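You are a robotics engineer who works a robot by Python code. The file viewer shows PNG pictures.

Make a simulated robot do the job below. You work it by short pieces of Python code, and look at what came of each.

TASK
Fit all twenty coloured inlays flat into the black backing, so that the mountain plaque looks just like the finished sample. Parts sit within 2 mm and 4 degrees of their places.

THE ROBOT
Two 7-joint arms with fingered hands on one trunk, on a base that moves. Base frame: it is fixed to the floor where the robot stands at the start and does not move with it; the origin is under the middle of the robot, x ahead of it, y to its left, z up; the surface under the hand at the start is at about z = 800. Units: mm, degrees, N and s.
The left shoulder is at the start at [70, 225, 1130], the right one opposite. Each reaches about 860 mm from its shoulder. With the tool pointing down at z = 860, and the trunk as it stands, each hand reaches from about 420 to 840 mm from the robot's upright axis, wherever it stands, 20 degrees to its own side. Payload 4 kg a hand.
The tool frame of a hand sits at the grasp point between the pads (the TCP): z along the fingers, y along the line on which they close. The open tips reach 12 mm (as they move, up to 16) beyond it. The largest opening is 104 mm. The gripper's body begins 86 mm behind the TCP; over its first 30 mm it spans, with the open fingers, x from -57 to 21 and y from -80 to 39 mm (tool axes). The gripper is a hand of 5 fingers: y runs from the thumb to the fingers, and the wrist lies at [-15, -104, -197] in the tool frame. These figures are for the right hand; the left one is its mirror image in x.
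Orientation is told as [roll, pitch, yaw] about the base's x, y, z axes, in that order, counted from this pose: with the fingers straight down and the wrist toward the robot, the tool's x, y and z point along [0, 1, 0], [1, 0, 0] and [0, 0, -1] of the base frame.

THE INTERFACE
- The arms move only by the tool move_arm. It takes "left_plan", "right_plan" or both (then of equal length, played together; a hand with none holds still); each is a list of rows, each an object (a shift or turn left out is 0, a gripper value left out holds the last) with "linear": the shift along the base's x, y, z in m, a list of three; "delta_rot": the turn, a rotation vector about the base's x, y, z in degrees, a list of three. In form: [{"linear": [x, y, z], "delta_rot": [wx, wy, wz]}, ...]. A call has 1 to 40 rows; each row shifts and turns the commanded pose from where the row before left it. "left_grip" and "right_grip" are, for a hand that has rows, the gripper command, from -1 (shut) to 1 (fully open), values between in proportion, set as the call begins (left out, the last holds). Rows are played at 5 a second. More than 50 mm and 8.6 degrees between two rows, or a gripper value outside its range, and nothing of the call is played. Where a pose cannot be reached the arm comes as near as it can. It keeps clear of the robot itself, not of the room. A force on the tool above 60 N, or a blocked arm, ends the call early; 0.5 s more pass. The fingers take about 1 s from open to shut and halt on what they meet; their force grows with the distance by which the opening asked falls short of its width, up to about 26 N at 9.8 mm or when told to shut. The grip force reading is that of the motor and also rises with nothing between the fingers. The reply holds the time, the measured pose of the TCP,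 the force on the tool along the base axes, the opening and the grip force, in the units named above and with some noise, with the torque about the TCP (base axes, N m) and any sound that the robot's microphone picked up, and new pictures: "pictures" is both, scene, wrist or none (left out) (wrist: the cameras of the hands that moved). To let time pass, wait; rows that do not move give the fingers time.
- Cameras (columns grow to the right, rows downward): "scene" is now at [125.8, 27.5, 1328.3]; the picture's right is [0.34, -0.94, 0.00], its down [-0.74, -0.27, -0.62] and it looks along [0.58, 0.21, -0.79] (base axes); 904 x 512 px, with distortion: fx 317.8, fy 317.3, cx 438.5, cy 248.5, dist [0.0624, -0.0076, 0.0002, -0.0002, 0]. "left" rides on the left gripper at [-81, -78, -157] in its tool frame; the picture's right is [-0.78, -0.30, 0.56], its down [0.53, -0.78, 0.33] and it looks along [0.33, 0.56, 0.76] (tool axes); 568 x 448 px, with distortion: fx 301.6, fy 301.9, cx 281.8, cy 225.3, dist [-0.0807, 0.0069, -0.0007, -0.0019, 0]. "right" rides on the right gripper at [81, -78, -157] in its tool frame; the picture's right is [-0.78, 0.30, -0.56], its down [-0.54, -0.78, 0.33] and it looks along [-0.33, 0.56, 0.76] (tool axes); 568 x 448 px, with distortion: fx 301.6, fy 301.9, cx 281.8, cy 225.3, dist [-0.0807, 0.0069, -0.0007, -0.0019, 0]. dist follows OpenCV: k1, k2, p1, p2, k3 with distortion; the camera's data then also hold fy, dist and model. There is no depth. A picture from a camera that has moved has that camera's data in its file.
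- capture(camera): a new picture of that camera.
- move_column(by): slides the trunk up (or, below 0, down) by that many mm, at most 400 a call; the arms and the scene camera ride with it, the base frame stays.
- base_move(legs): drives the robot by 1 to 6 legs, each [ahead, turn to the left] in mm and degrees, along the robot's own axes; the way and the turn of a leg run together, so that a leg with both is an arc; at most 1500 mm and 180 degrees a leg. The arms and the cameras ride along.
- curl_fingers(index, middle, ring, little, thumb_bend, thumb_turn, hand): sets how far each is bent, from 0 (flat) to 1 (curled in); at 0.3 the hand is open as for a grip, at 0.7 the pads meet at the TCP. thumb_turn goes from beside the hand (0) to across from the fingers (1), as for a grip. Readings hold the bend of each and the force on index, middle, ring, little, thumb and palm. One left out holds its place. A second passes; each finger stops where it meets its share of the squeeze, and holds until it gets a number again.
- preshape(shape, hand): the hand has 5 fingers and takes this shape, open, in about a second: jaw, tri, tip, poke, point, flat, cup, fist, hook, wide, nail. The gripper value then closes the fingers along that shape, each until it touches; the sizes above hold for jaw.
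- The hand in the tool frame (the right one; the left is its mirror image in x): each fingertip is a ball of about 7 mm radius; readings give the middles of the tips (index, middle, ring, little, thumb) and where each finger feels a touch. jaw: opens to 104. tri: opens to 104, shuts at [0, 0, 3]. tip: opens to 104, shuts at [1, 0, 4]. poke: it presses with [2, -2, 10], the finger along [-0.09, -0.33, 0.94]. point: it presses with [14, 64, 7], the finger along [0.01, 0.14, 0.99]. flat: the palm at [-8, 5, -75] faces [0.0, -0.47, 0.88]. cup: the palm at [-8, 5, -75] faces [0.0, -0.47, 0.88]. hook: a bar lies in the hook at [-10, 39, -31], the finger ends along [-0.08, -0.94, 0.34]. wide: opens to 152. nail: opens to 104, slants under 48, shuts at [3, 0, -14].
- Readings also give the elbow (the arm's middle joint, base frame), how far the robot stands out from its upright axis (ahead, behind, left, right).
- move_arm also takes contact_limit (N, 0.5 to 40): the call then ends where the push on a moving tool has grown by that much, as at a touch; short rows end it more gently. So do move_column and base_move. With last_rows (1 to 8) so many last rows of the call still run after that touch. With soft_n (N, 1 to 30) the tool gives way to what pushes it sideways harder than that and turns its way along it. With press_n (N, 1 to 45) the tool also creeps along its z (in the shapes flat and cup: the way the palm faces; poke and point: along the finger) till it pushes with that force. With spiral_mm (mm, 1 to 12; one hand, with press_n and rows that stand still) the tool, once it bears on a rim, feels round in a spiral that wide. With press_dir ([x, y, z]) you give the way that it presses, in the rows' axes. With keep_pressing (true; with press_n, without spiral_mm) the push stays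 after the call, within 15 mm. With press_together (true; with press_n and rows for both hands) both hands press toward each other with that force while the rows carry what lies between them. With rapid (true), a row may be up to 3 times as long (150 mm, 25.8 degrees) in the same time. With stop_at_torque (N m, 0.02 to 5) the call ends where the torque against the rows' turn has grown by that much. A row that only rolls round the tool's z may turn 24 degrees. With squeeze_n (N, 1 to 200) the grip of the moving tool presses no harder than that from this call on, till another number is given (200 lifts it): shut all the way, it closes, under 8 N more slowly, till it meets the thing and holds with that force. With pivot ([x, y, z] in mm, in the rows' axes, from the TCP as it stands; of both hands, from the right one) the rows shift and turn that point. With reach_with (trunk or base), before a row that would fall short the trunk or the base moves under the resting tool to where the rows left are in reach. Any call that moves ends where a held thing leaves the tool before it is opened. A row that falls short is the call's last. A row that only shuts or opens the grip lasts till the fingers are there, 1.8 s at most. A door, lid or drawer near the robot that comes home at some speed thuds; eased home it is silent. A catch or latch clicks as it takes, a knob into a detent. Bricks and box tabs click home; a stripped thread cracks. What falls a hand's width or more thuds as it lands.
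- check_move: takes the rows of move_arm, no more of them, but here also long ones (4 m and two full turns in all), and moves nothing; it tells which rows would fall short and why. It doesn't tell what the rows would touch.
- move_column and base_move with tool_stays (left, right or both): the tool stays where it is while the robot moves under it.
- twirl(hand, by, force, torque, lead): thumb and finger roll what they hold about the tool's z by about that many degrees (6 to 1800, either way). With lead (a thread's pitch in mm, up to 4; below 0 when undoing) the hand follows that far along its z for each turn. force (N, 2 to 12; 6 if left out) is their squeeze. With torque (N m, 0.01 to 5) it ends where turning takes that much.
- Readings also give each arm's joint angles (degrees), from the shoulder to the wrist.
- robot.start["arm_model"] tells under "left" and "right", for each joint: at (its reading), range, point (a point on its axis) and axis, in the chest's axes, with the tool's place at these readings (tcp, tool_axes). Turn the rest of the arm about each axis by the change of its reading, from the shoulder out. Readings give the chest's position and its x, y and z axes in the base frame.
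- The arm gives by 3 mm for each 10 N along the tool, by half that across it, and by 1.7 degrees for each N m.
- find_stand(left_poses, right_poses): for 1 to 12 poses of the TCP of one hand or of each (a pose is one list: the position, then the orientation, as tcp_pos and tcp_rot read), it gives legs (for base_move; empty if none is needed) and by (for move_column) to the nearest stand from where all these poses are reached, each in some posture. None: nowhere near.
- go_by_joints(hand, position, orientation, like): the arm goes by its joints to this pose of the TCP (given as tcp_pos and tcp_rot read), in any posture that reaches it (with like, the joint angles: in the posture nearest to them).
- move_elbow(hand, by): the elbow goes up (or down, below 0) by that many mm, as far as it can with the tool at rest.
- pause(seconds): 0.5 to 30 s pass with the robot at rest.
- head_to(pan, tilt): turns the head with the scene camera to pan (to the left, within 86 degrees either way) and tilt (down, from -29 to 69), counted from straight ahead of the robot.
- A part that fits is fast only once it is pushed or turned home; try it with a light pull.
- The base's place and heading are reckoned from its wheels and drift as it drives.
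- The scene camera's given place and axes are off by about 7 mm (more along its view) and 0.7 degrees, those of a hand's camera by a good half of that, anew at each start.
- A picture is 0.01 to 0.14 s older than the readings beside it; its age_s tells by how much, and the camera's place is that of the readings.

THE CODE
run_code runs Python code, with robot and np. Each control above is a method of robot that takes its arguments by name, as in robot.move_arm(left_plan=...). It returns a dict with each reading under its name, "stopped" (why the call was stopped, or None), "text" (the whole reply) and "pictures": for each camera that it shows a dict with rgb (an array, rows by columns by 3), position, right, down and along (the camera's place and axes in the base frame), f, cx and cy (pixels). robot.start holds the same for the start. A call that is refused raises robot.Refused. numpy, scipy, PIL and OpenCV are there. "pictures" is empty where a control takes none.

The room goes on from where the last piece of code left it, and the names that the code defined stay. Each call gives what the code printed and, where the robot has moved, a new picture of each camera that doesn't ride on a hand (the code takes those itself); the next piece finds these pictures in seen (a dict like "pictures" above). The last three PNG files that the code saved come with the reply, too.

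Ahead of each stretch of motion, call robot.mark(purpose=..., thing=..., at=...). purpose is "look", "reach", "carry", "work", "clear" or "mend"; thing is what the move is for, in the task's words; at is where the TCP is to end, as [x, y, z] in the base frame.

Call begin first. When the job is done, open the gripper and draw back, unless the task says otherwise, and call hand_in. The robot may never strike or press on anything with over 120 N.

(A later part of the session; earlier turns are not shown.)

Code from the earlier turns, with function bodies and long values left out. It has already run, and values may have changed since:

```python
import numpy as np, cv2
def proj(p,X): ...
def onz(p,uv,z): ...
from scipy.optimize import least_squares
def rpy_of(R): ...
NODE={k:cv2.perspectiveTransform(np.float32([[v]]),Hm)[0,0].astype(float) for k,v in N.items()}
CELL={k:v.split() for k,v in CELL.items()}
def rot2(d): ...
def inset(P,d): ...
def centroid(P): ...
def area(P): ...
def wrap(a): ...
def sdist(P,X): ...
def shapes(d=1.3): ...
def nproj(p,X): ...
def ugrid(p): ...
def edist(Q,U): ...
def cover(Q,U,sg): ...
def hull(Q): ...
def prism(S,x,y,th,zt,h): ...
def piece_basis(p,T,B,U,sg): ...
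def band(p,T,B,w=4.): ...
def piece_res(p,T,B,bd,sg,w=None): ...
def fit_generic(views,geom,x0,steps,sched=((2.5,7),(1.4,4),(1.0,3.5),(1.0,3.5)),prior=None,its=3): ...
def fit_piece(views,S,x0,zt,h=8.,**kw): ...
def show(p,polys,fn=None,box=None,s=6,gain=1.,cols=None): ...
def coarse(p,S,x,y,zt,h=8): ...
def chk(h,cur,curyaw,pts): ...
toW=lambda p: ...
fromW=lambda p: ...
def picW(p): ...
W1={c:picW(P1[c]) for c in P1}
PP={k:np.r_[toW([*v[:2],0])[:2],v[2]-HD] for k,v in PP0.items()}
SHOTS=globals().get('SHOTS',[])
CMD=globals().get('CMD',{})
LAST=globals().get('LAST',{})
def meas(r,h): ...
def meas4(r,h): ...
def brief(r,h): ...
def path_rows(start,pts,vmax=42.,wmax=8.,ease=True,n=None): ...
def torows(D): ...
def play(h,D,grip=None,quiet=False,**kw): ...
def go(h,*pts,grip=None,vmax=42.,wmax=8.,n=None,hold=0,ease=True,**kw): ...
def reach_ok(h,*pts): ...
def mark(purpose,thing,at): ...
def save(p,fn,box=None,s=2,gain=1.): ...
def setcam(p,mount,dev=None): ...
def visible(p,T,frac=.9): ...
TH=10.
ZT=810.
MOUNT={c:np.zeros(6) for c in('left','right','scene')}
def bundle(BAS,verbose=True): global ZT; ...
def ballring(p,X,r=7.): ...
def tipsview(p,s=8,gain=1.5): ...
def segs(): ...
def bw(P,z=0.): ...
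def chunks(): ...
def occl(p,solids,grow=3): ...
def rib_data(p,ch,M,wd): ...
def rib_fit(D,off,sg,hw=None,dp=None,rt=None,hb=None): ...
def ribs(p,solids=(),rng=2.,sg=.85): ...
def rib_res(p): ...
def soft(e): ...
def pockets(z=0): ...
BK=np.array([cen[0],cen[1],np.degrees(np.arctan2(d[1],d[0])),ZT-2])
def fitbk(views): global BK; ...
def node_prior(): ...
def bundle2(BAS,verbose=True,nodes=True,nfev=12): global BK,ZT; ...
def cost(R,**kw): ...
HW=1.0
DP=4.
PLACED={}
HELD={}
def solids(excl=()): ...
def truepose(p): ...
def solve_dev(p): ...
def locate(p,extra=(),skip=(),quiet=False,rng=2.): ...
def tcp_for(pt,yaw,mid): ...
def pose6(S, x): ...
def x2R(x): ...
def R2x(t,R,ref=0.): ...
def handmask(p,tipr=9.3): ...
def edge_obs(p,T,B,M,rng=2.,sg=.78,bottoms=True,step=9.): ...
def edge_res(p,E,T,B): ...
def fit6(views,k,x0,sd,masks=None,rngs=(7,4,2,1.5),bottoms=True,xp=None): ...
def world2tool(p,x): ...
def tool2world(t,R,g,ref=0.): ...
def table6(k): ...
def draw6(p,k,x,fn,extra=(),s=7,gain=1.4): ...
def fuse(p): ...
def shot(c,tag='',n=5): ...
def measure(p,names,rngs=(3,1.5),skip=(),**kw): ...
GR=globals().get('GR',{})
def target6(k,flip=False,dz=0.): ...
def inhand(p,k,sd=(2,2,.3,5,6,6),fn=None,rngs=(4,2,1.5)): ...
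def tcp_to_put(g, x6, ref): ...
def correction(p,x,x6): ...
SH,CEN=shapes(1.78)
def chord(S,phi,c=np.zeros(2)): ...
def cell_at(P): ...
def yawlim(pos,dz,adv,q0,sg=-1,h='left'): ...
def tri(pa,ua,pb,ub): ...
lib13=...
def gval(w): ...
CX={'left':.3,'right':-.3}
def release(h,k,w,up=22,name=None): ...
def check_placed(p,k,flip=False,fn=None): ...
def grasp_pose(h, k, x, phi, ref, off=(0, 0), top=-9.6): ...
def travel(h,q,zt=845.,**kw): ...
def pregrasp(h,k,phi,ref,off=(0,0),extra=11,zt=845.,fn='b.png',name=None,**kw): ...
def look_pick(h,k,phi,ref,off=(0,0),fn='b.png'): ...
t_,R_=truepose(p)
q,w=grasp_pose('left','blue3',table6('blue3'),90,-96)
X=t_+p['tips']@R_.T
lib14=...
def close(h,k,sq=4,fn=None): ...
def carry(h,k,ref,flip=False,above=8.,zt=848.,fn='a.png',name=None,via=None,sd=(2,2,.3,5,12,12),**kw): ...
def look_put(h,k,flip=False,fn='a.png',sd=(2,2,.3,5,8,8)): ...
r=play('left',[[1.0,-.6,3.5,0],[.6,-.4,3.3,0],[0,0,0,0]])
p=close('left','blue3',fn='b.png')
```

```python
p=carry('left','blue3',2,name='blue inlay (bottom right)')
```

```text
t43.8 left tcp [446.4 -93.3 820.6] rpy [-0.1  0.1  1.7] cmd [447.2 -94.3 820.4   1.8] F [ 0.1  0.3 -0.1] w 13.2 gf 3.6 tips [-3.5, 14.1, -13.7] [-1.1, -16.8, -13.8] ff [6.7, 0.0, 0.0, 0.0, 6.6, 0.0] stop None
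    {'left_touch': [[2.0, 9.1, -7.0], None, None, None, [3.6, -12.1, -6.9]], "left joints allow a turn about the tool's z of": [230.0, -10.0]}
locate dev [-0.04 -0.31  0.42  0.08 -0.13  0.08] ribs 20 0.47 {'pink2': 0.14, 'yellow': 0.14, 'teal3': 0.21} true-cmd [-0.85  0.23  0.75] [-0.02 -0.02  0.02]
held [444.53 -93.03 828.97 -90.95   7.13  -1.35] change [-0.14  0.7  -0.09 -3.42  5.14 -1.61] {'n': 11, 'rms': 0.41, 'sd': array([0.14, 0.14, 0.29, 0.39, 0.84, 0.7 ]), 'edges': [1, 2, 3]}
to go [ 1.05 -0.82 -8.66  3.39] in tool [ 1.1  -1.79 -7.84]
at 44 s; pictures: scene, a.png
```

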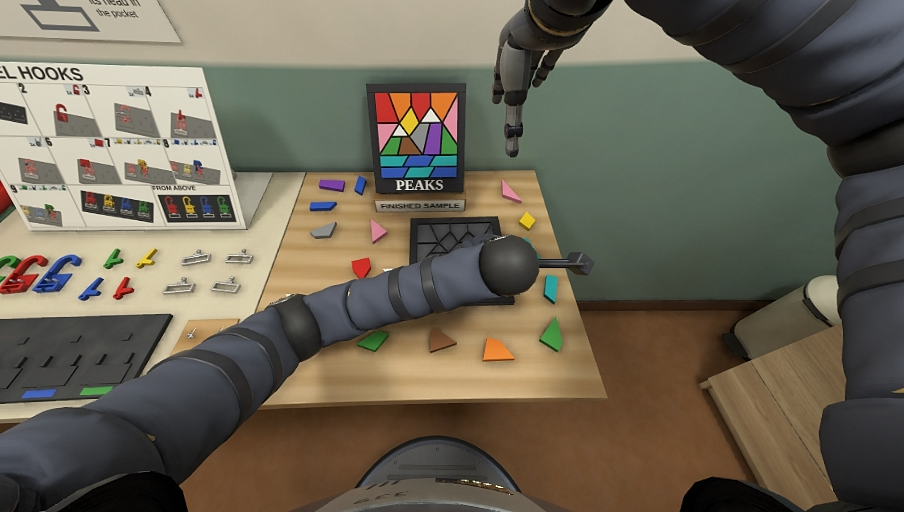

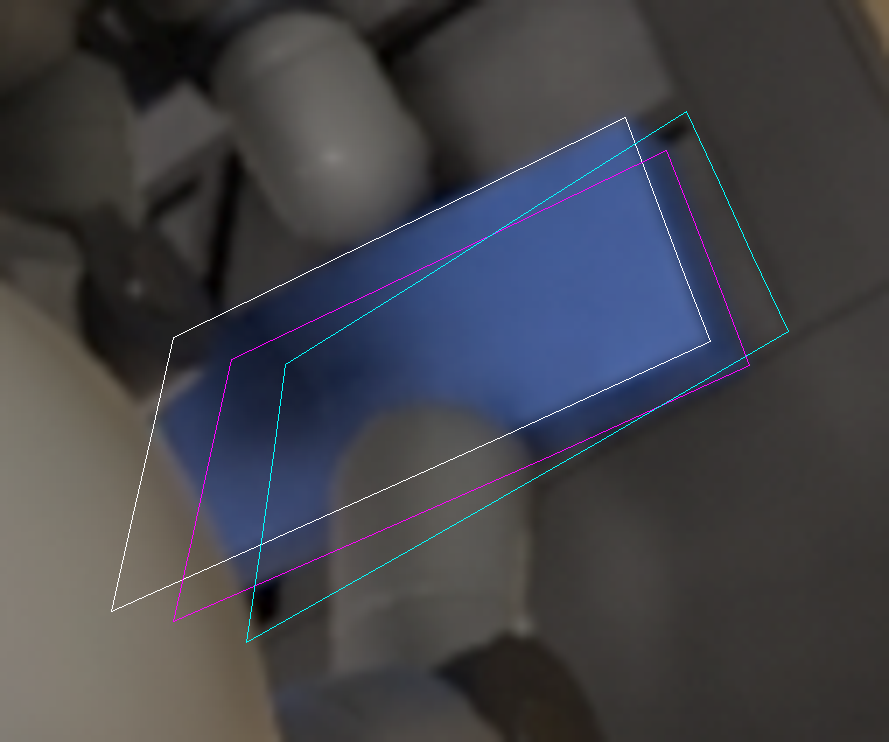

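```python
lib15=r'''
def put(h,k,d,flip=False,extra=.6,limit=3,fn='a.png'):
    dz=d[2]-extra; n=int(np.ceil(-dz/1.8))
    D=[[d[0],d[1],0,d[3]]]+[[0,0,dz/n,0]]*n+[[0,0,0,0]]*2
    r=play(h,D,contact_limit=limit)
    p=shot(h,'down '+k); x=inhand(p,k,sd=(2,2,.4,5,12,12),fn=fn); T6=target6(k,flip); e=x-T6; e[3]=wrap(e[3]); print('off target',np.round(e,2)); p['e']=e
    return p
'''
open('lib15.py','w').write(lib15); exec(lib15)
p=put('left','blue3',p['d']+[0,-.15,0,0])
```

```text
t46.1 left tcp [446.7 -93.4 813.1] rpy [-0.2  0.1  4.9] cmd [446.7 -93.4 813.1   4.9] F [ 0.2 -0.   0.1] w 13.3 gf 3.7 tips [-2.8, 12.5, -13.4] [-1.6, -16.6, -13.9] ff [5.9, 0.0, 0.0, 0.0, 6.5, 0.0] stop stopped in row 9 (left hand): the force on the tool changed by as much as was asked; the commanded pose now lies on the row's line, as far along as the tool got
    {'left_mean force': [-1.58, 0.93, 1.02], 'left_touch': [[1.7, 8.9, -6.9], None, None, None, [1.9, -12.1, -5.7]], "left joints allow a turn about the tool's z of": [230.0, -10.0]}
locate dev [ 0.53 -0.38 -0.1   0.13 -0.02  0.01] ribs 22 0.53 {'yellow': 0.37, 'teal3': 0.15, 'teal1': 0.04} true-cmd [ 0.72 -0.18 -0.11] [-0.02  0.06  0.02]
held [445.49 -92.79 820.68 -85.95   2.18  -2.6 ] change [-0.08 -0.19 -0.15  1.87 -4.99 -1.72] {'n': 11, 'rms': 0.46, 'sd': array([0.16, 0.18, 0.38, 0.37, 0.87, 0.71]), 'edges': [1, 2, 3]}
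off target [-0.03  1.17  0.37  1.6   2.18 -2.6 ]
at 46 s; pictures: scene, a.png
```

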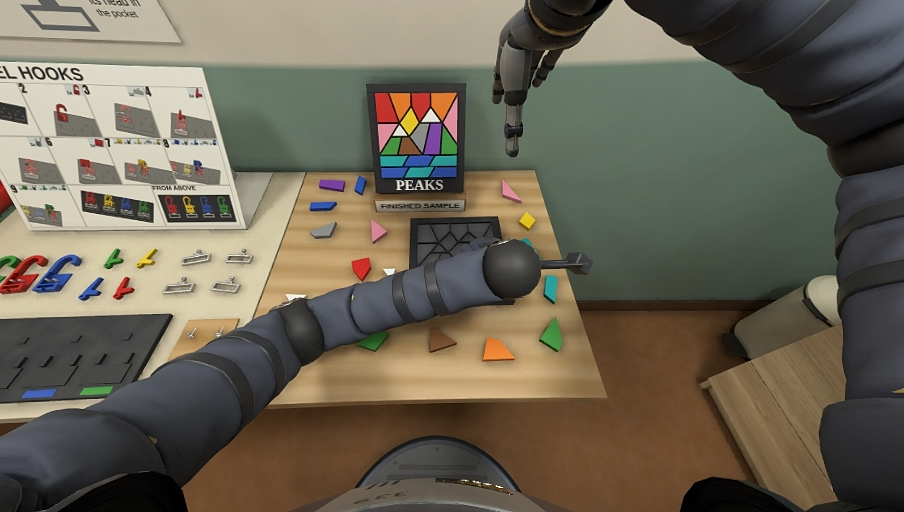

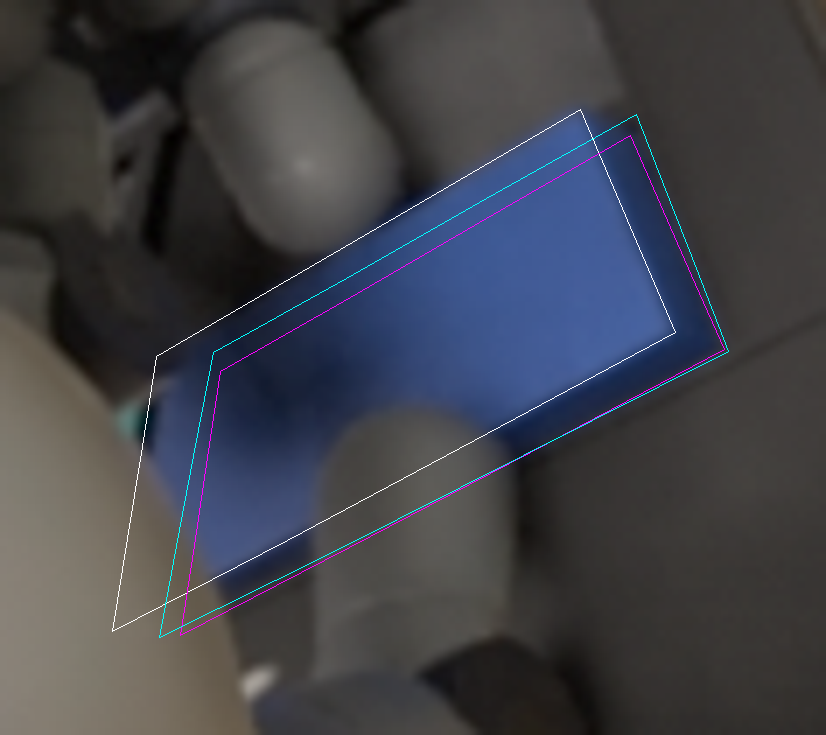

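```python
r=release('left','blue3',26,name='blue inlay'); brief(r,'left')
p=shot('left','after blue3'); check_placed(p,'blue3',fn='a.png'); save(p,'b.png',gain=1.3)
```

```text
t48.4 left tcp [445.7 -91.5 834.2] rpy [-0.2  0.2  4.9] cmd [446.7 -93.4 835.1   4.9] F [0.3 0.  0.2] w 27.2 gf 0.0 tips [-2.1, 21.1, -13.6] [-1.8, -22.4, -15.3] ff [0.0, 0.0, 0.0, 0.1, 0.1, 0.0] stop None
    {"left joints allow a turn about the tool's z of": [250.0, -80.0]}
locate dev [ 0.47 -0.51  0.75  0.11 -0.06  0.02] ribs 27 0.68 {'pink2': 0.34, 'yellow': 0.32, 'teal3': 0.07, 'teal1': 0.32} true-cmd [ 0.04  1.43 -0.16] [-0.05  0.08 -0.01]
placed blue3 flat fit [0.06 0.47 0.37] 11 0.71 [0, 1, 2, 3] free [ 0.08  0.68 -0.02  0.73  1.31  1.23] 0.15 [0.36 0.37 0.97 0.76 1.85 0.95]
at 48 s; pictures: scene, a.png, b.png
```

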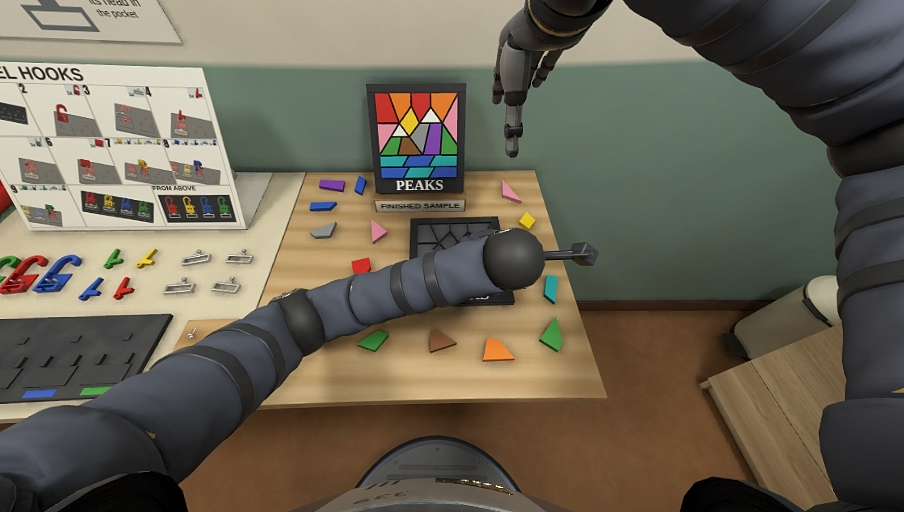

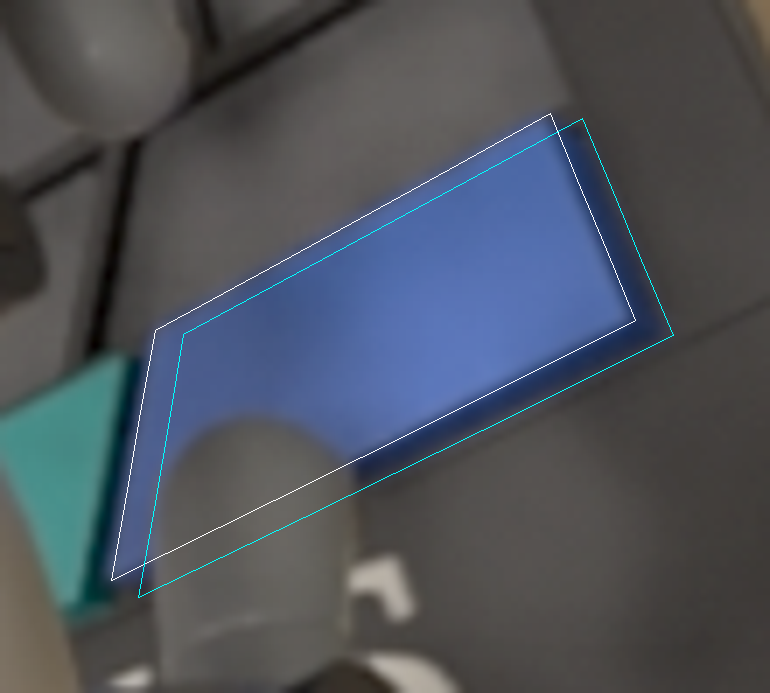

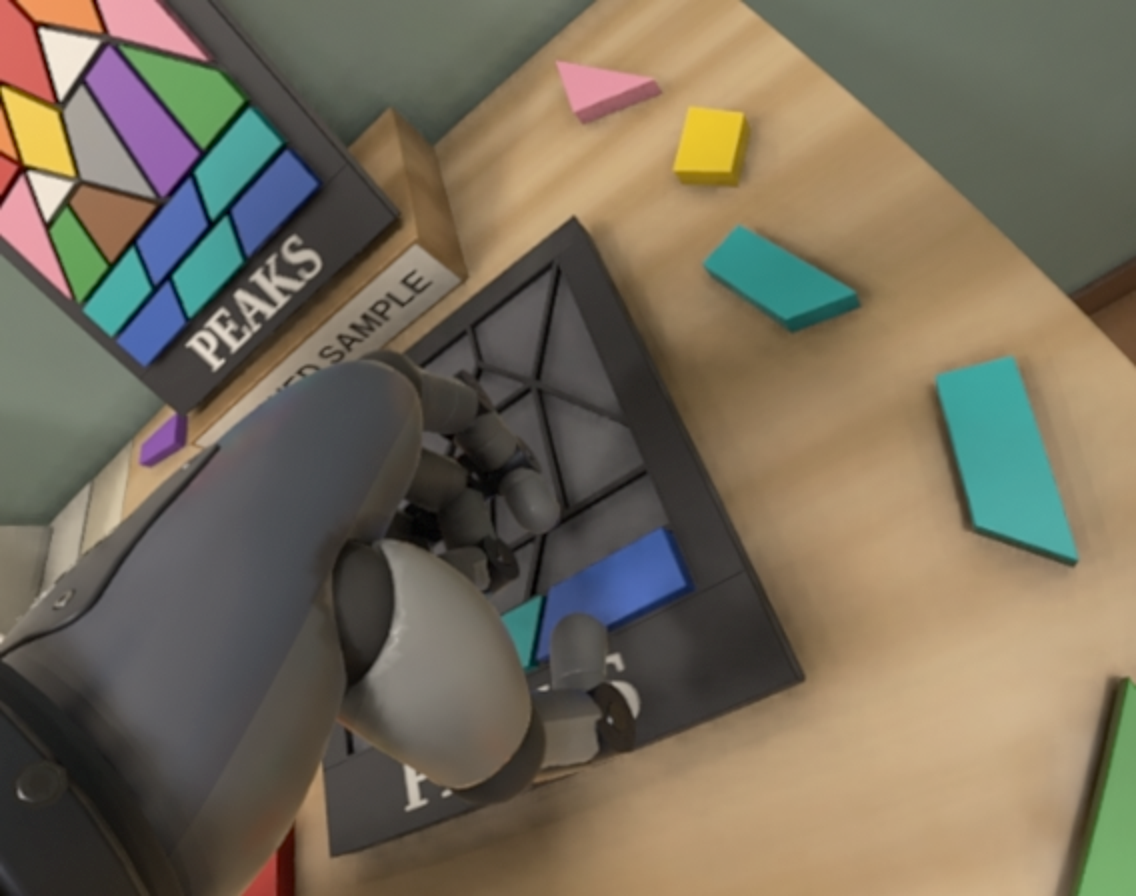

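```python
OUT=np.array([98.,98.,98.,118.]) # left,right,top,bottom
lib16=r'''
def outline():
    P=np.array([[-OUT[0],-OUT[3]],[OUT[1],-OUT[3]],[OUT[1],OUT[2]],[-OUT[0],OUT[2]]]); return bw(P),bw(P,ZT-TH-BK[3])
def placed6(k): return np.array([PLACED[k][0],PLACED[k][1],BK[3]-DP+TH,PLACED[k][2],0,0])
def marks(p,rng=1.5,skipk=()):
    p['E']=[]; T,B=outline(); M=occl(p,solids(),3)
    E=[e for e in edge_obs(p,T,B,M,rng,step=22.)]
    # keep only the outline against the wood
    keep=[]
    for e in E:
        i=e['i']; X=T[i]+(T[(i+1)%4]-T[i])*e['s']; Xb=B[i]+(B[(i+1)%4]-B[i])*e['s']; w=(nproj(p,Xb)-nproj(p,X))@e['n']
        if e['kind']=='t' and w<0: e['sd']=np.hypot(e['sd'],.15); keep.append(e)
    p['E'].append(('outline',keep))
    for k in PLACED:
        if k in skipk: continue
        T,B=pose6(SH[k],placed6(k)); dv=T.mean(0)-p['position']
        if -dv[2]/np.linalg.norm(dv)<.5 or not visible(p,T,.25): continue
        M=occl(p,[(t,t) for t in [pose6(SH[j],placed6(j))[0] for j in PLACED if j!=k]],1)
        E=edge_obs(p,T,B,M,rng,bottoms=False,step=14.)
        for e in E: e['sd']=np.hypot(e['sd'],.3)
        p['E'].append((k,E))
def mark_res(p):
    return np.concatenate([edge_res(p,E,*(outline() if k=='outline' else pose6(SH[k],placed6(k)))) for k,E in p.get('E',[])]+[np.zeros(0)])
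def solve_dev(p):
    ks=list(p.get('obs',{})); X=np.array([[*PP[k][:2],ZT] for k in ks]); uv=np.array([p['obs'][k][0] for k in ks])
    def f(d):
        setcam(p,MOUNT[p['cam']],d)
        return np.r_[soft((proj(p,X)-uv).ravel()/.35) if ks else [],soft(rib_res(p)),soft(mark_res(p)),d/[.6,.6,.5,.07,.07,.08]]
    s=least_squares(f,p.get('dev',np.zeros(6))); f(s.x); p['dev']=s.x
    p['devsd']=np.sqrt(np.diag(np.linalg.inv(s.jac.T@s.jac)))
def locate(p,extra=(),skip=(),quiet=False,rng=2.):
    p['mask']=handmask(p); setcam(p,MOUNT[p['cam']]); p['dev']=np.zeros(6); m0=p['mask']
    if extra: p['mask']=occl(p,extra,5)
    measure(p,[k for k in PP if k not in PLACED and k not in HELD.values()],skip=skip)
    S=solids(); ribs(p,S,rng=rng,sg=.78); marks(p,2.5,skip); solve_dev(p); ribs(p,S,rng=1.25,sg=.78); marks(p,1.5,skip); solve_dev(p)
    p['mask']=m0; rr=rib_res(p); mr=mark_res(p); t,R=truepose(p); rm=lambda r:round(float(np.sqrt((r**2).mean())),2) if len(r) else ''
    if not quiet: print('locate dev',np.round(p['dev'],2),'sd',np.round(p['devsd'][:3],2),'ribs',len(rr),rm(rr),'edges',len(mr),rm(mr),{k:round(float(np.linalg.norm(proj(p,[*PP[k][:2],ZT])-p['obs'][k][0])),2) for k in p['obs']},'true-cmd',np.round(t-p['cmd'][:3],2),np.round(wrap(rpy_of(R)-[0,0,p['cmd'][3]]),2))
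def check_placed(p,k,flip=False,fn=None):
    T6=target6(k,flip); PLACED[k]=np.array([T6[0],T6[1],T6[3]]); locate(p,skip=(k,))
    M=occl(p,[(t,t) for t in [pose6(SH[j],placed6(j))[0] for j in PLACED if j!=k]],1)
    x,info=fit6([p],k,T6,[3,3,.05,5,.05,.05],rngs=(4,2,1.5),bottoms=False,masks=[M])
    y,i2=fit6([p],k,x,[3,3,1.,5,6,6],rngs=(2,1.5),bottoms=False,masks=[M])
    print('placed',k,'flat fit',np.round((x-T6)[[0,1,3]],2),info['n'],info['rms'],info['edges'],'free',np.round(y-T6,2),i2['rms'],i2['sd'])
    PLACED[k]=x[[0,1,3]]
    if fn: show(p,[pose6(SH[k],T6)[0],bw(inset([NODE[n] for n in CELL[k]],HW))],fn,s=7,gain=1.5,cols=[(255,255,255),(0,255,255)])
    return x,y
def travel(h,q,zt=845.,hold=1,grip=None,via=None,**kw):
    s=CMD[h]; d=np.linalg.norm(q[:2]-s[:2]); f=min(.3,25/max(d,1))
    m1=s*(1-f)+q*f; m2=s*f+q*(1-f); m1[2]=max(zt,s[2]); m2[2]=max(zt,q[2]+15)
    D=np.r_[path_rows(s,[m1]+(via or [])+[m2,q+[0,0,15,0]]),[[0,0,-7,0],[0,0,-5,0],[0,0,-3,0]],np.zeros((hold,4))]
    return play(h,D,grip,**kw)
def pregrasp(h,k,phi,ref,off=(0,0),extra=11,zt=845.,fn='b.png',name=None,cx=1.2,top=-9.3,**kw):
    CX[h]=cx*(1 if h=='left' else -1); GP[h]=(k,phi,ref,off,top)
    q,w=grasp_pose(h,k,table6(k),phi,ref,off,top); mark('reach',name or k+' inlay',q); q[2]=813
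    r=travel(h,q,zt,grip=gval(min(w+extra,47)),**kw); return look_pick(h,fn)
def look_pick(h,fn='b.png'):
    k,phi,ref,off,top=GP[h]
    p=shot(h,'pre '+k); locate(p,skip=(k,))
    x,info=fit6([p],k,table6(k),[4,4,.05,5,.05,.05],rngs=(4,2,1.5)); print('pick',k,np.round((x-table6(k))[[0,1,3]],2),info)
    PP[k]=x[[0,1,3]]; q,w=grasp_pose(h,k,x,phi,ref,off,top); t,R=truepose(p)
    d=np.r_[q[:3]-t,wrap(q[3]-rpy_of(R)[2])]; print('to go',np.round(d,2),'width',round(w,1)); p['d']=d
    X=t+p['tips']@R.T
    if fn: draw6(p,k,x,fn,extra=[ballring(p,X[0]),ballring(p,X[4])],s=5)
    return p
def descend(h,d,**kw):
    return play(h,[[d[0]*.7,d[1]*.7,d[2]*.3,d[3]],[d[0]*.3,d[1]*.3,d[2]*.35,0],[0,0,d[2]*.25,0],[0,0,d[2]*.1,0]],**kw)
'''
GP={}
open('lib16.py','w').write(lib16); exec(lib16)
vs=[q for q in SHOTS if q['cam']!='scene' and q['tag'] in('start','way','hover','over','after tealM','after blue3','down1','lift')and 'dev' in q]
for rng in(5,2):
    for q in vs: marks(q,rng,skipk=list(PLACED))
    def fo(x):
        OUT[:]=x; return np.r_[soft(np.concatenate([mark_res(q) for q in vs])/max(1,rng/2)),(x-[98,98,98,118])/5]
    s=least_squares(fo,OUT.copy()); fo(s.x); print(OUT,len(s.fun),np.sqrt((s.fun**2).mean()),np.bincount([e['i'] for q in vs for e in q['E'][0][1]]))
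print(reach_ok('left',[467,98,830,-78],[467,98,800,-78],[523,1,830,-25],[523,1,810,-25]))
p=pregrasp('left','white1',63,-78,extra=14,cx=1.0,top=-10,name='small white inlay')
```

```text
[ 98.14543183  97.99954016  97.55645912 116.05951792] 154 0.43368833935473766 [25 56 55 14]
[ 98.08121719  97.97329068  97.52478362 116.00467596] 151 0.8412840937815502 [25 56 53 13]
every row is in reach
t51.6 left tcp [467.9  96.2 812.1] rpy [ -0.1   0.3 -78.3] cmd [466.2  96.2 813.  -78.1] F [ 0.4 -1.   0.5] w 30.6 gf 0.0 tips [-2.1, 22.5, -13.1] [-1.9, -23.2, -15.1] ff [0.1, 0.0, 0.1, 0.0, 0.0, 0.0] stop None
    {"left joints allow a turn about the tool's z of": [160.0, -100.0]}
locate dev [ 0.02 -0.21  0.52 -0.09  0.05  0.03] sd [0.09 0.12 0.17] ribs 37 0.54 edges 27 0.82 {'brown': 0.16} true-cmd [ 1.53  0.28 -0.11] [-0.21  0.19 -0.21]
pick white1 [ 0.25  0.03 -0.14] {'n': 7, 'rms': 1.06, 'sd': array([0.08, 0.07, 0.05, 0.54, 0.05, 0.05]), 'edges': [0, 1, 2]}
to go [ -1.29  -0.25 -12.88   0.07] width 17.2
at 52 s; pictures: scene, b.png
```

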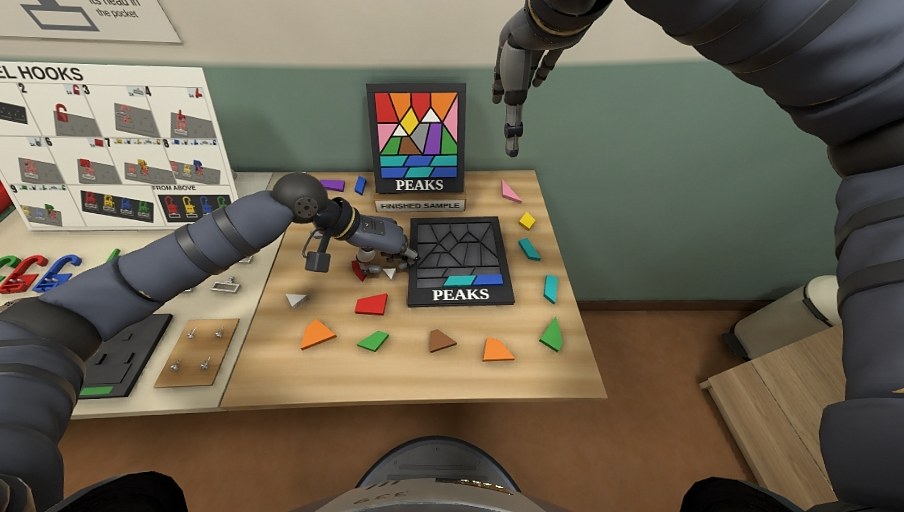

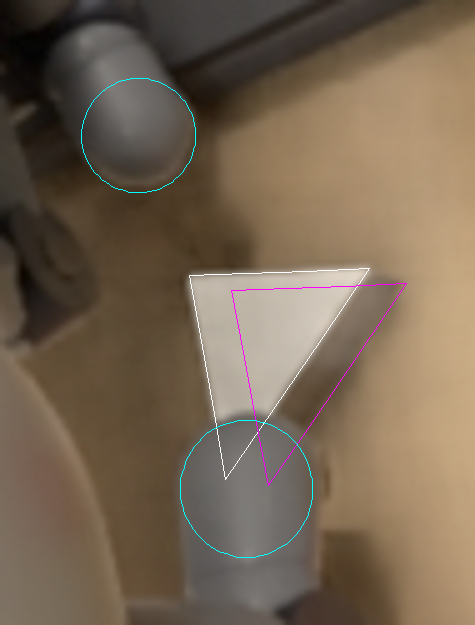

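```python
r=descend('left',p['d'],contact_limit=3)
p=close('left','white1',sq=3,fn='b.png')
```

```text
t52.9 left tcp [465.2  97.1 803.2] rpy [ -0.1   0.2 -78.3] cmd [465.2  97.1 803.2 -78.3] F [ 0.8 -0.2  1.7] w 31.7 gf 0.1 tips [-2.3, 23.0, -13.7] [-2.1, -23.9, -13.7] ff [0.8, 0.0, 0.1, 0.1, 0.1, 0.0] stop stopped in row 4 (left hand): the force on the tool changed by as much as was asked; the commanded pose now lies on the row's line, as far along as the tool got
    {'left_touch': [[-1.0, 36.1, -10.6], None, None, None, None], "left joints allow a turn about the tool's z of": [160.0, -100.0]}
t55.0 left tcp [465.2  97.3 803.7] rpy [ -0.1   0.2 -78.2] cmd [465.2  97.1 803.2 -78.3] F [-0.5  0.3  0.8] w 0.0 gf 2.9 tips [-3.7, 4.0, -13.0] [-1.3, -6.5, -14.0] ff [0.0, 0.1, 0.0, 0.0, 0.1, 0.0] stop None
    {'left_mean force': [0.06, -0.24, 0.97], "left joints allow a turn about the tool's z of": [160.0, -100.0]}
locate dev [ 0.3  -0.7   0.29 -0.02  0.03 -0.02] sd [0.08 0.11 0.15] ribs 39 0.51 edges 17 0.99 {'red1': 0.06, 'brown': 0.19} true-cmd [ 0.46 -0.43  0.68] [-0.18  0.19  0.07]
gripped white1 [-0.33  0.42  0.   -0.25  0.97  0.83] {'n': 2, 'rms': 0.85, 'sd': array([3.98, 3.28, 0.05, 7.75, 1.35, 1.39]), 'edges': [1]} in tool [ 1.48 -1.59 -6.13]
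at 55 s; pictures: scene, b.png
```

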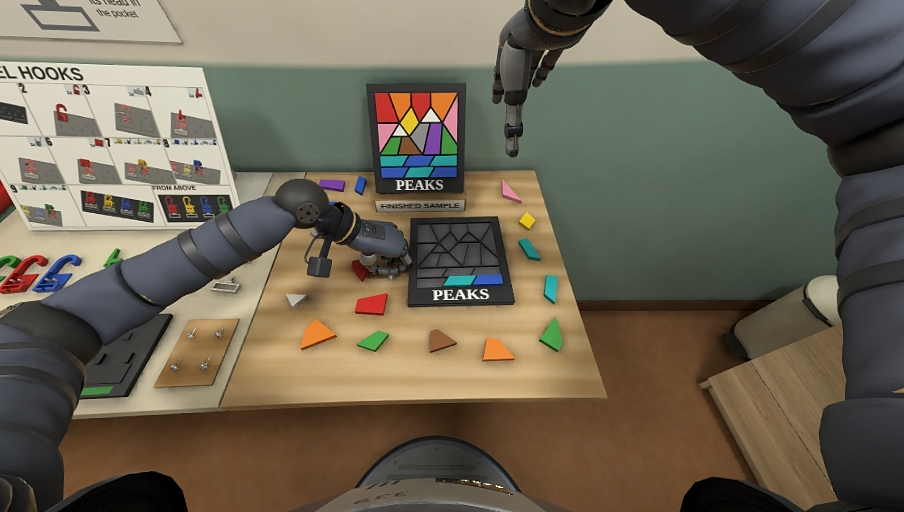

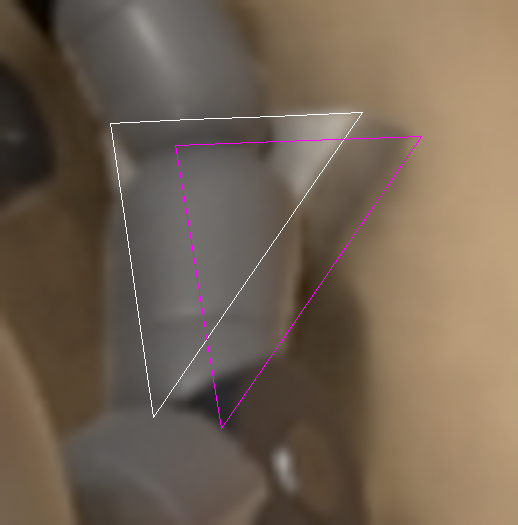

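```python
HELD.pop('left',None)
CX['left']=-3.5; GP['left']=('white1',117,-24,(0,0),-9.8)
q,w=grasp_pose('left','white1',table6('white1'),117,-24,(0,0),-9.8); mark('mend','small white inlay',q)
s=CMD['left']; q[2]=811
D=np.r_[[[0,0,6,0],[0,0,8,0]],path_rows(s+[0,0,14,0],[q+[0,0,8,0]]),[[0,0,-5,0],[0,0,-3,0],[0,0,0,0]]]
r=play('left',D,grip=gval(31)); p=look_pick('left')
```

```text
t58.1 left tcp [470.3  99.8 811.4] rpy [  0.    0.2 -24.1] cmd [470.1 100.6 811.  -24.2] F [-0.   1.5  0. ] w 31.7 gf 0.0 tips [-1.8, 23.9, -14.6] [-2.3, -24.6, -15.2] ff [0.1, 0.1, 0.1, 0.0, 0.0, 0.0] stop None
    {"left joints allow a turn about the tool's z of": [220.0, -50.0]}
locate dev [-0.02 -0.31  0.69 -0.09  0.01  0.03] sd [0.07 0.04 0.11] ribs 68 0.67 edges 22 0.54 {} true-cmd [ 0.74 -0.75  1.24] [-0.1   0.16  0.09]
pick white1 [-0.02  0.36  0.81] {'n': 11, 'rms': 0.86, 'sd': array([0.07, 0.06, 0.05, 0.38, 0.05, 0.05]), 'edges': [0, 1, 2]}
to go [ -0.8    1.15 -12.03   0.72] width 17.0
at 58 s; pictures: scene, b.png
```

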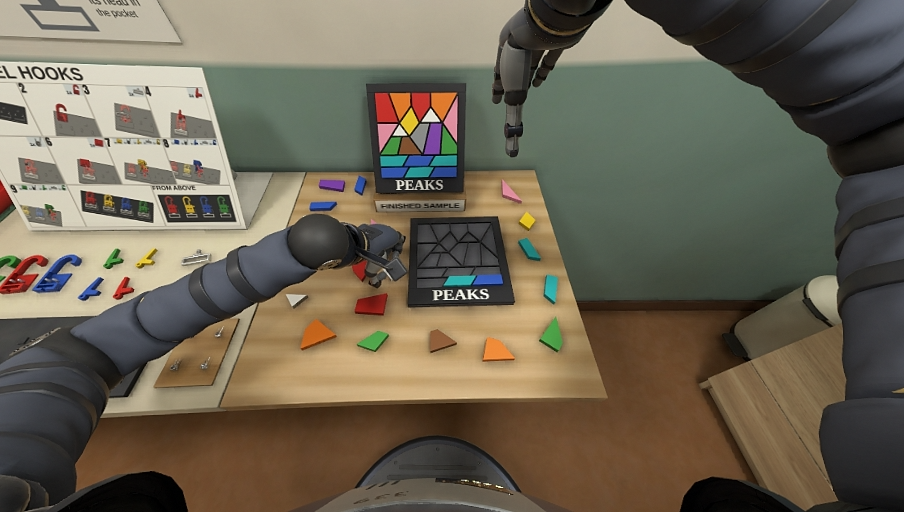

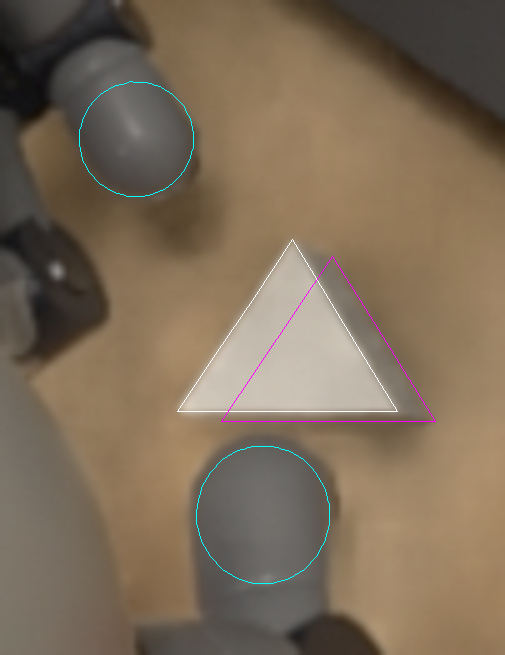

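```python
mark('reach','small white inlay',CMD['left']+p['d'])
r=descend('left',p['d'],contact_limit=3)
if not r['stopped']: p=close('left','white1',sq=3,fn='b.png')
```

```text
t59.3 left tcp [470.4  99.5 800. ] rpy [  0.1   0.  -23.3] cmd [469.3 101.8 799.  -23.5] F [-1.3  0.2  0.4] w 31.7 gf 0.1 tips [-1.8, 23.9, -14.6] [-2.3, -24.6, -15.2] ff [0.0, 0.1, 0.1, 0.1, 0.0, 0.0] stop None
    {"left joints allow a turn about the tool's z of": [220.0, -50.0]}
t60.8 left tcp [470.3  99.6 800. ] rpy [  0.1   0.  -23.3] cmd [469.3 101.8 799.  -23.5] F [-0.2  0.2  0.2] w 2.2 gf 0.1 tips [-4.0, 5.1, -13.6] [-1.4, -10.8, -14.8] ff [0.1, 0.0, 0.0, 0.0, 0.0, 0.1] stop None
    {'left_mean force': [0.06, 0.02, 0.04], "left joints allow a turn about the tool's z of": [220.0, -50.0]}
locate dev [ 0.5   0.84  0.96 -0.04  0.11 -0.02] sd [0.07 0.03 0.11] ribs 62 0.78 edges 28 0.89 {} true-cmd [ 1.57 -1.31  2.41] [-0.1   0.12  0.15]
gripped white1 [ 0.42  1.64  0.   -0.13 -0.01  0.  ] {'n': 1, 'rms': 0.02, 'sd': array([4.85, 1.29, 0.05, 7.99, 1.5 , 1.5 ]), 'edges': [2]} in tool [-1.66 -2.96 -8.62]
at 61 s; pictures: scene, b.png
```

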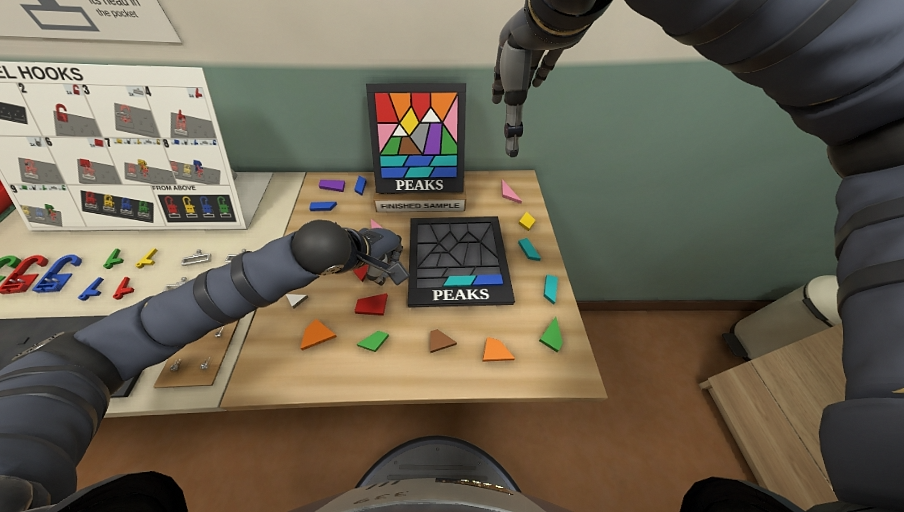

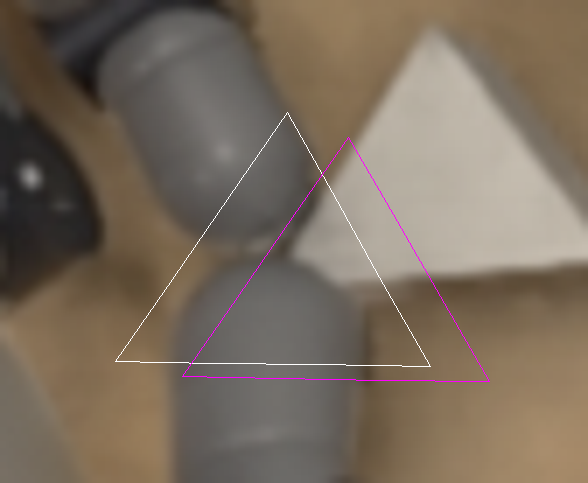

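```python
HELD.pop('left',None)
mark('mend','small white inlay',CMD['left']+[-5,-12,36,0])
r=play('left',[[0,0,6,0],[-2,-5,16,0],[-3,-7,14,0]],grip=gval(20),quiet=True)
r=robot.preshape(shape='tip',hand='left'); LAST['r']=r; brief(r,'left')
p=shot('left','tip open'); locate(p,skip=('white1',))
o=coarse(p,SH['white1'],461.5,85.5,ZT,TH); print(o)
x,info=fit6([p],'white1',[*o[0][0][:2],ZT,o[0][0][2],0,0],[4,4,.05,5,.05,.05],rngs=(4,2,1.5)); print(x,info); PP['white1']=x[[0,1,3]]
draw6(p,'white1',x,'a.png'); save(p,'b.png')
```

```text
t62.8 left tcp [464.6  89.4 836.5] rpy [  0.1   0.  -23.3] cmd [464.3  89.8 835.  -23.5] F [0.5 0.1 0.1] w 98.7 gf 0.0 tips [-0.3, 56.7, 2.8] [-2.0, -57.4, 2.1] ff [0.0, 0.1, 0.0, 0.0, 0.0, 0.0] stop None
locate dev [ 0.27 -0.35  0.09 -0.1   0.12 -0.03] sd [0.06 0.04 0.12] ribs 79 0.73 edges 37 0.94 {} true-cmd [ 0.82 -0.92  1.79] [-0.1   0.1   0.14]
[(array([460.30908948,  82.86267506, 221.7950944 ]), np.float64(6.0420515674985324)), (array([463.08725781,  83.74027199, 348.78302861]), np.float64(12.085591520320476)), (array([462.88151002,  84.92760098, 105.52112946]), np.float64(15.125676589242092))]
[460.36512935  82.83908336 810.01157048 221.60576877   0.00179826  -0.0012166 ] {'n': 12, 'rms': 0.47, 'sd': array([0.07, 0.06, 0.05, 0.37, 0.05, 0.05]), 'edges': [0, 1, 2]}
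at 63 s; pictures: scene, a.png, b.png
```

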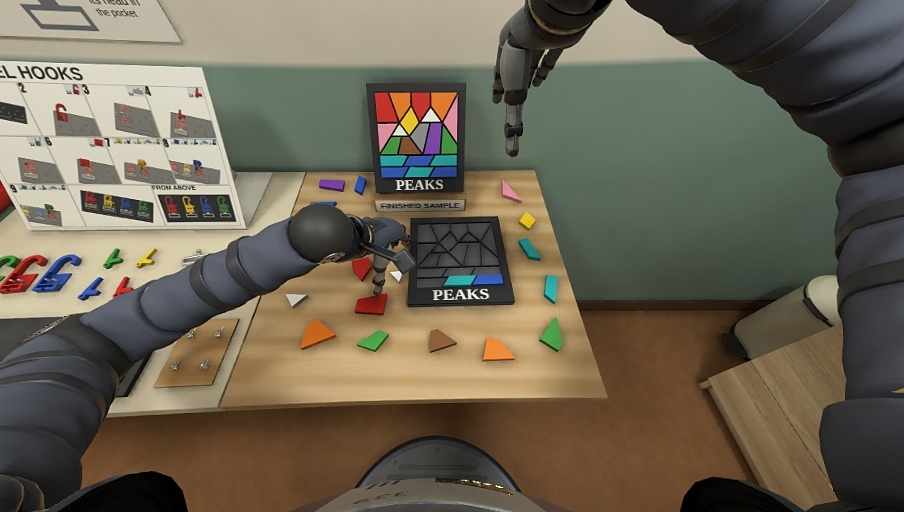

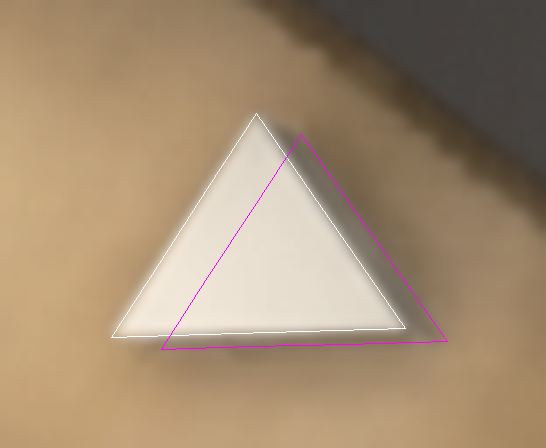

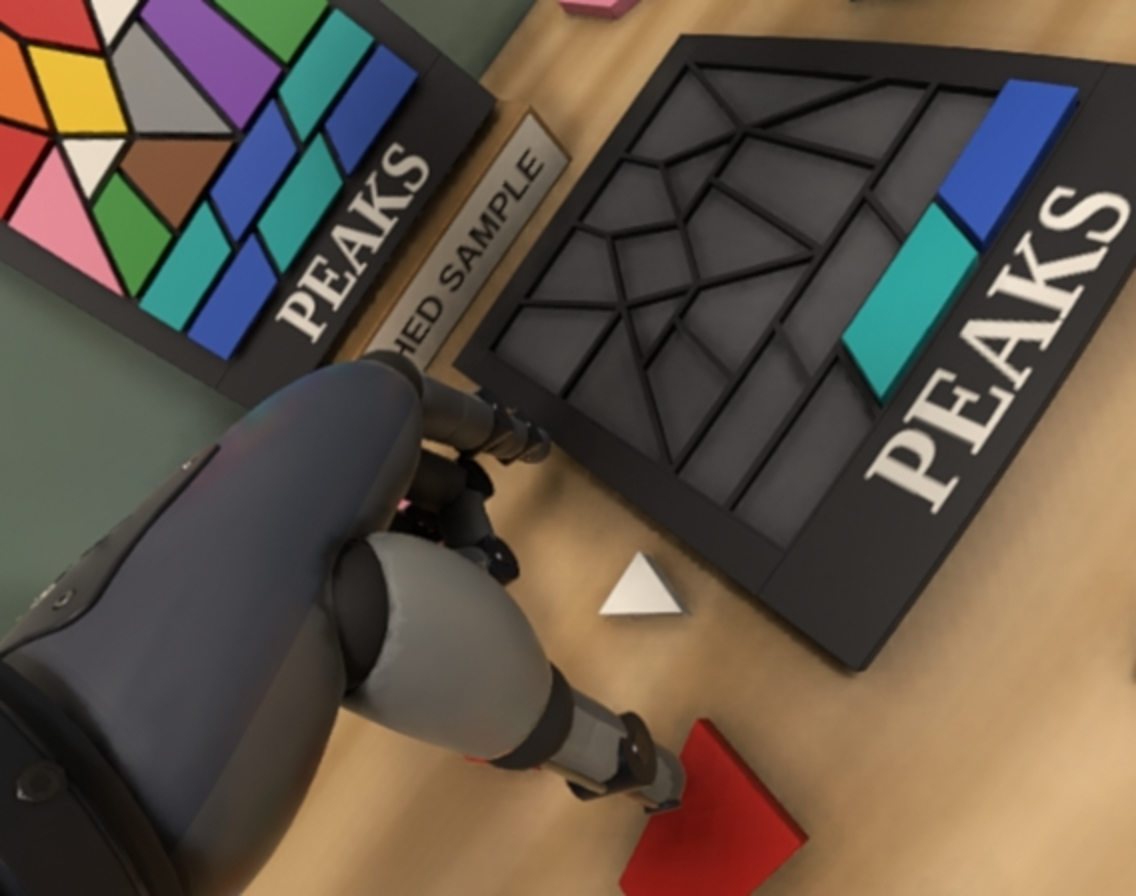

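```python
CX['left']=-4.2; GP['left']=('white1',117,-22,(0,0),4.)
q,w=grasp_pose('left','white1',table6('white1'),117,-22,(0,0),4.); mark('reach','small white inlay',q); q[2]=828
d=q-CMD['left']-[.8,-.9,0,0]
r=play('left',[d*[.5,.5,0,.5],d*[.5,.5,0,.5],[0,0,0,0],[0,0,0,0],[0,0,d[2]*.6,0],[0,0,d[2]*.4,0],[0,0,0,0]],grip=gval(27)); p=look_pick('left'); save(p,'a.png')
```

```text
t64.7 left tcp [462.8  86.4 828. ] rpy [ -0.    0.1 -21.2] cmd [462.7  87.  828.  -21.4] F [ 0.6  1.  -0.1] w 28.1 gf 0.0 tips [0.5, 18.7, 3.1] [-0.1, -21.8, 3.6] ff [0.0, 0.0, 0.1, 0.0, 0.0, 0.1] stop None
    {"left joints allow a turn about the tool's z of": [220.0, -40.0]}
locate dev [ 0.08 -0.2   0.9  -0.04  0.03  0.  ] sd [0.06 0.04 0.11] ribs 78 0.71 edges 38 1.16 {} true-cmd [ 0.17 -0.47  1.34] [-0.11  0.05  0.25]
pick white1 [-0.01 -0.08  0.27] {'n': 12, 'rms': 0.47, 'sd': array([0.07, 0.06, 0.05, 0.38, 0.05, 0.05]), 'edges': [0, 1, 2]}
to go [  0.6   -0.5  -15.32   0.02] width 17.0
at 65 s; pictures: scene, b.png, a.png
```

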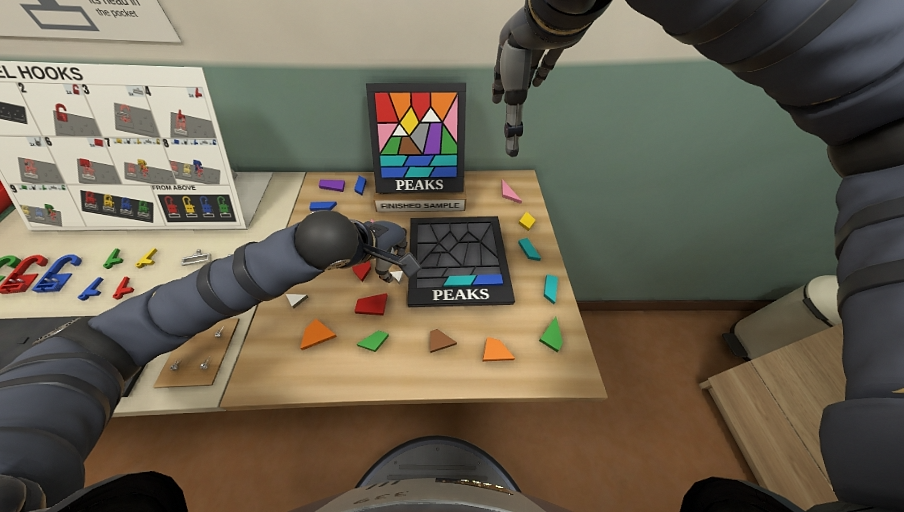

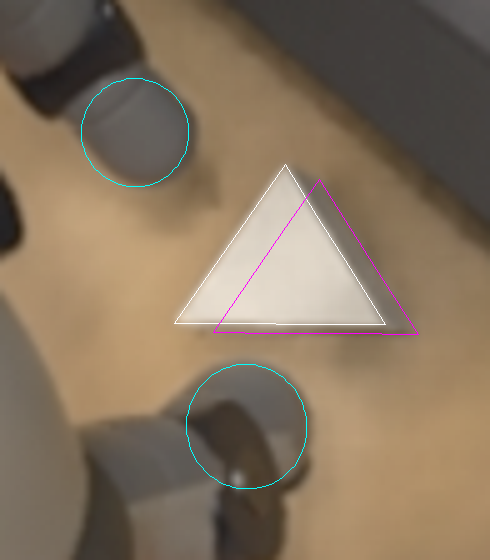

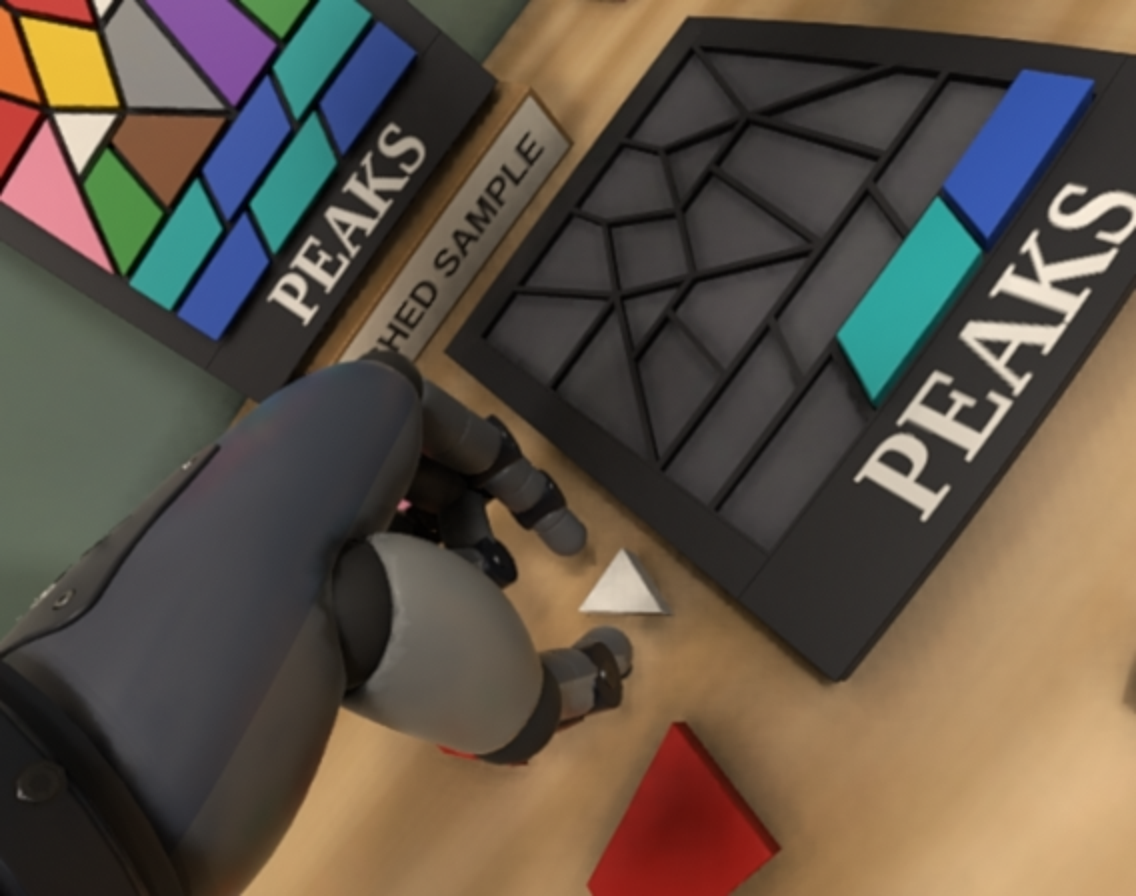

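```python
r=descend('left',np.array([.27,-1.3,-17,0]),contact_limit=3)
if not r['stopped']: p=close('left','white1',sq=3,fn='b.png')
```

```text
t66.0 left tcp [462.2  86.2 813.7] rpy [ -0.    0.1 -21.2] cmd [462.9  85.7 811.  -21.4] F [ 0.5  0.3 -0.2] w 29.7 gf 0.0 tips [-1.4, 21.1, 4.1] [-0.1, -21.8, 3.6] ff [0.0, 0.0, 0.0, 0.1, 0.1, 0.1] stop None
    {"left joints allow a turn about the tool's z of": [220.0, -40.0]}
t67.5 left tcp [462.2  86.2 813.8] rpy [  0.1   0.1 -21.2] cmd [462.9  85.7 811.  -21.4] F [0.7 0.7 0.7] w 0.0 gf 3.6 tips [-1.3, 7.8, 5.3] [0.1, -7.8, 3.5] ff [1.2, 0.1, 0.1, 0.1, 1.2, 0.1] stop None
    {'left_mean force': [0.16, 0.21, -0.03], 'left_touch': [[-3.8, 2.7, 5.0], None, None, None, [-3.1, -1.7, 2.6]], "left joints allow a turn about the tool's z of": [220.0, -40.0]}
locate dev [ 0.85 -0.62 -0.2  -0.07 -0.    0.05] sd [0.06 0.04 0.1 ] ribs 80 0.74 edges 28 0.82 {} true-cmd [ 0.32 -0.09  2.36] [-0.05  0.09  0.29]
gripped white1 [0. 0. 0. 0. 0. 0.] {'n': 0, 'rms': 9, 'sd': array([5.  , 5.  , 0.05, 8.  , 1.5 , 1.5 ]), 'edges': []} in tool [-3.74 -1.67  3.36]
at 67 s; pictures: scene, b.png
```

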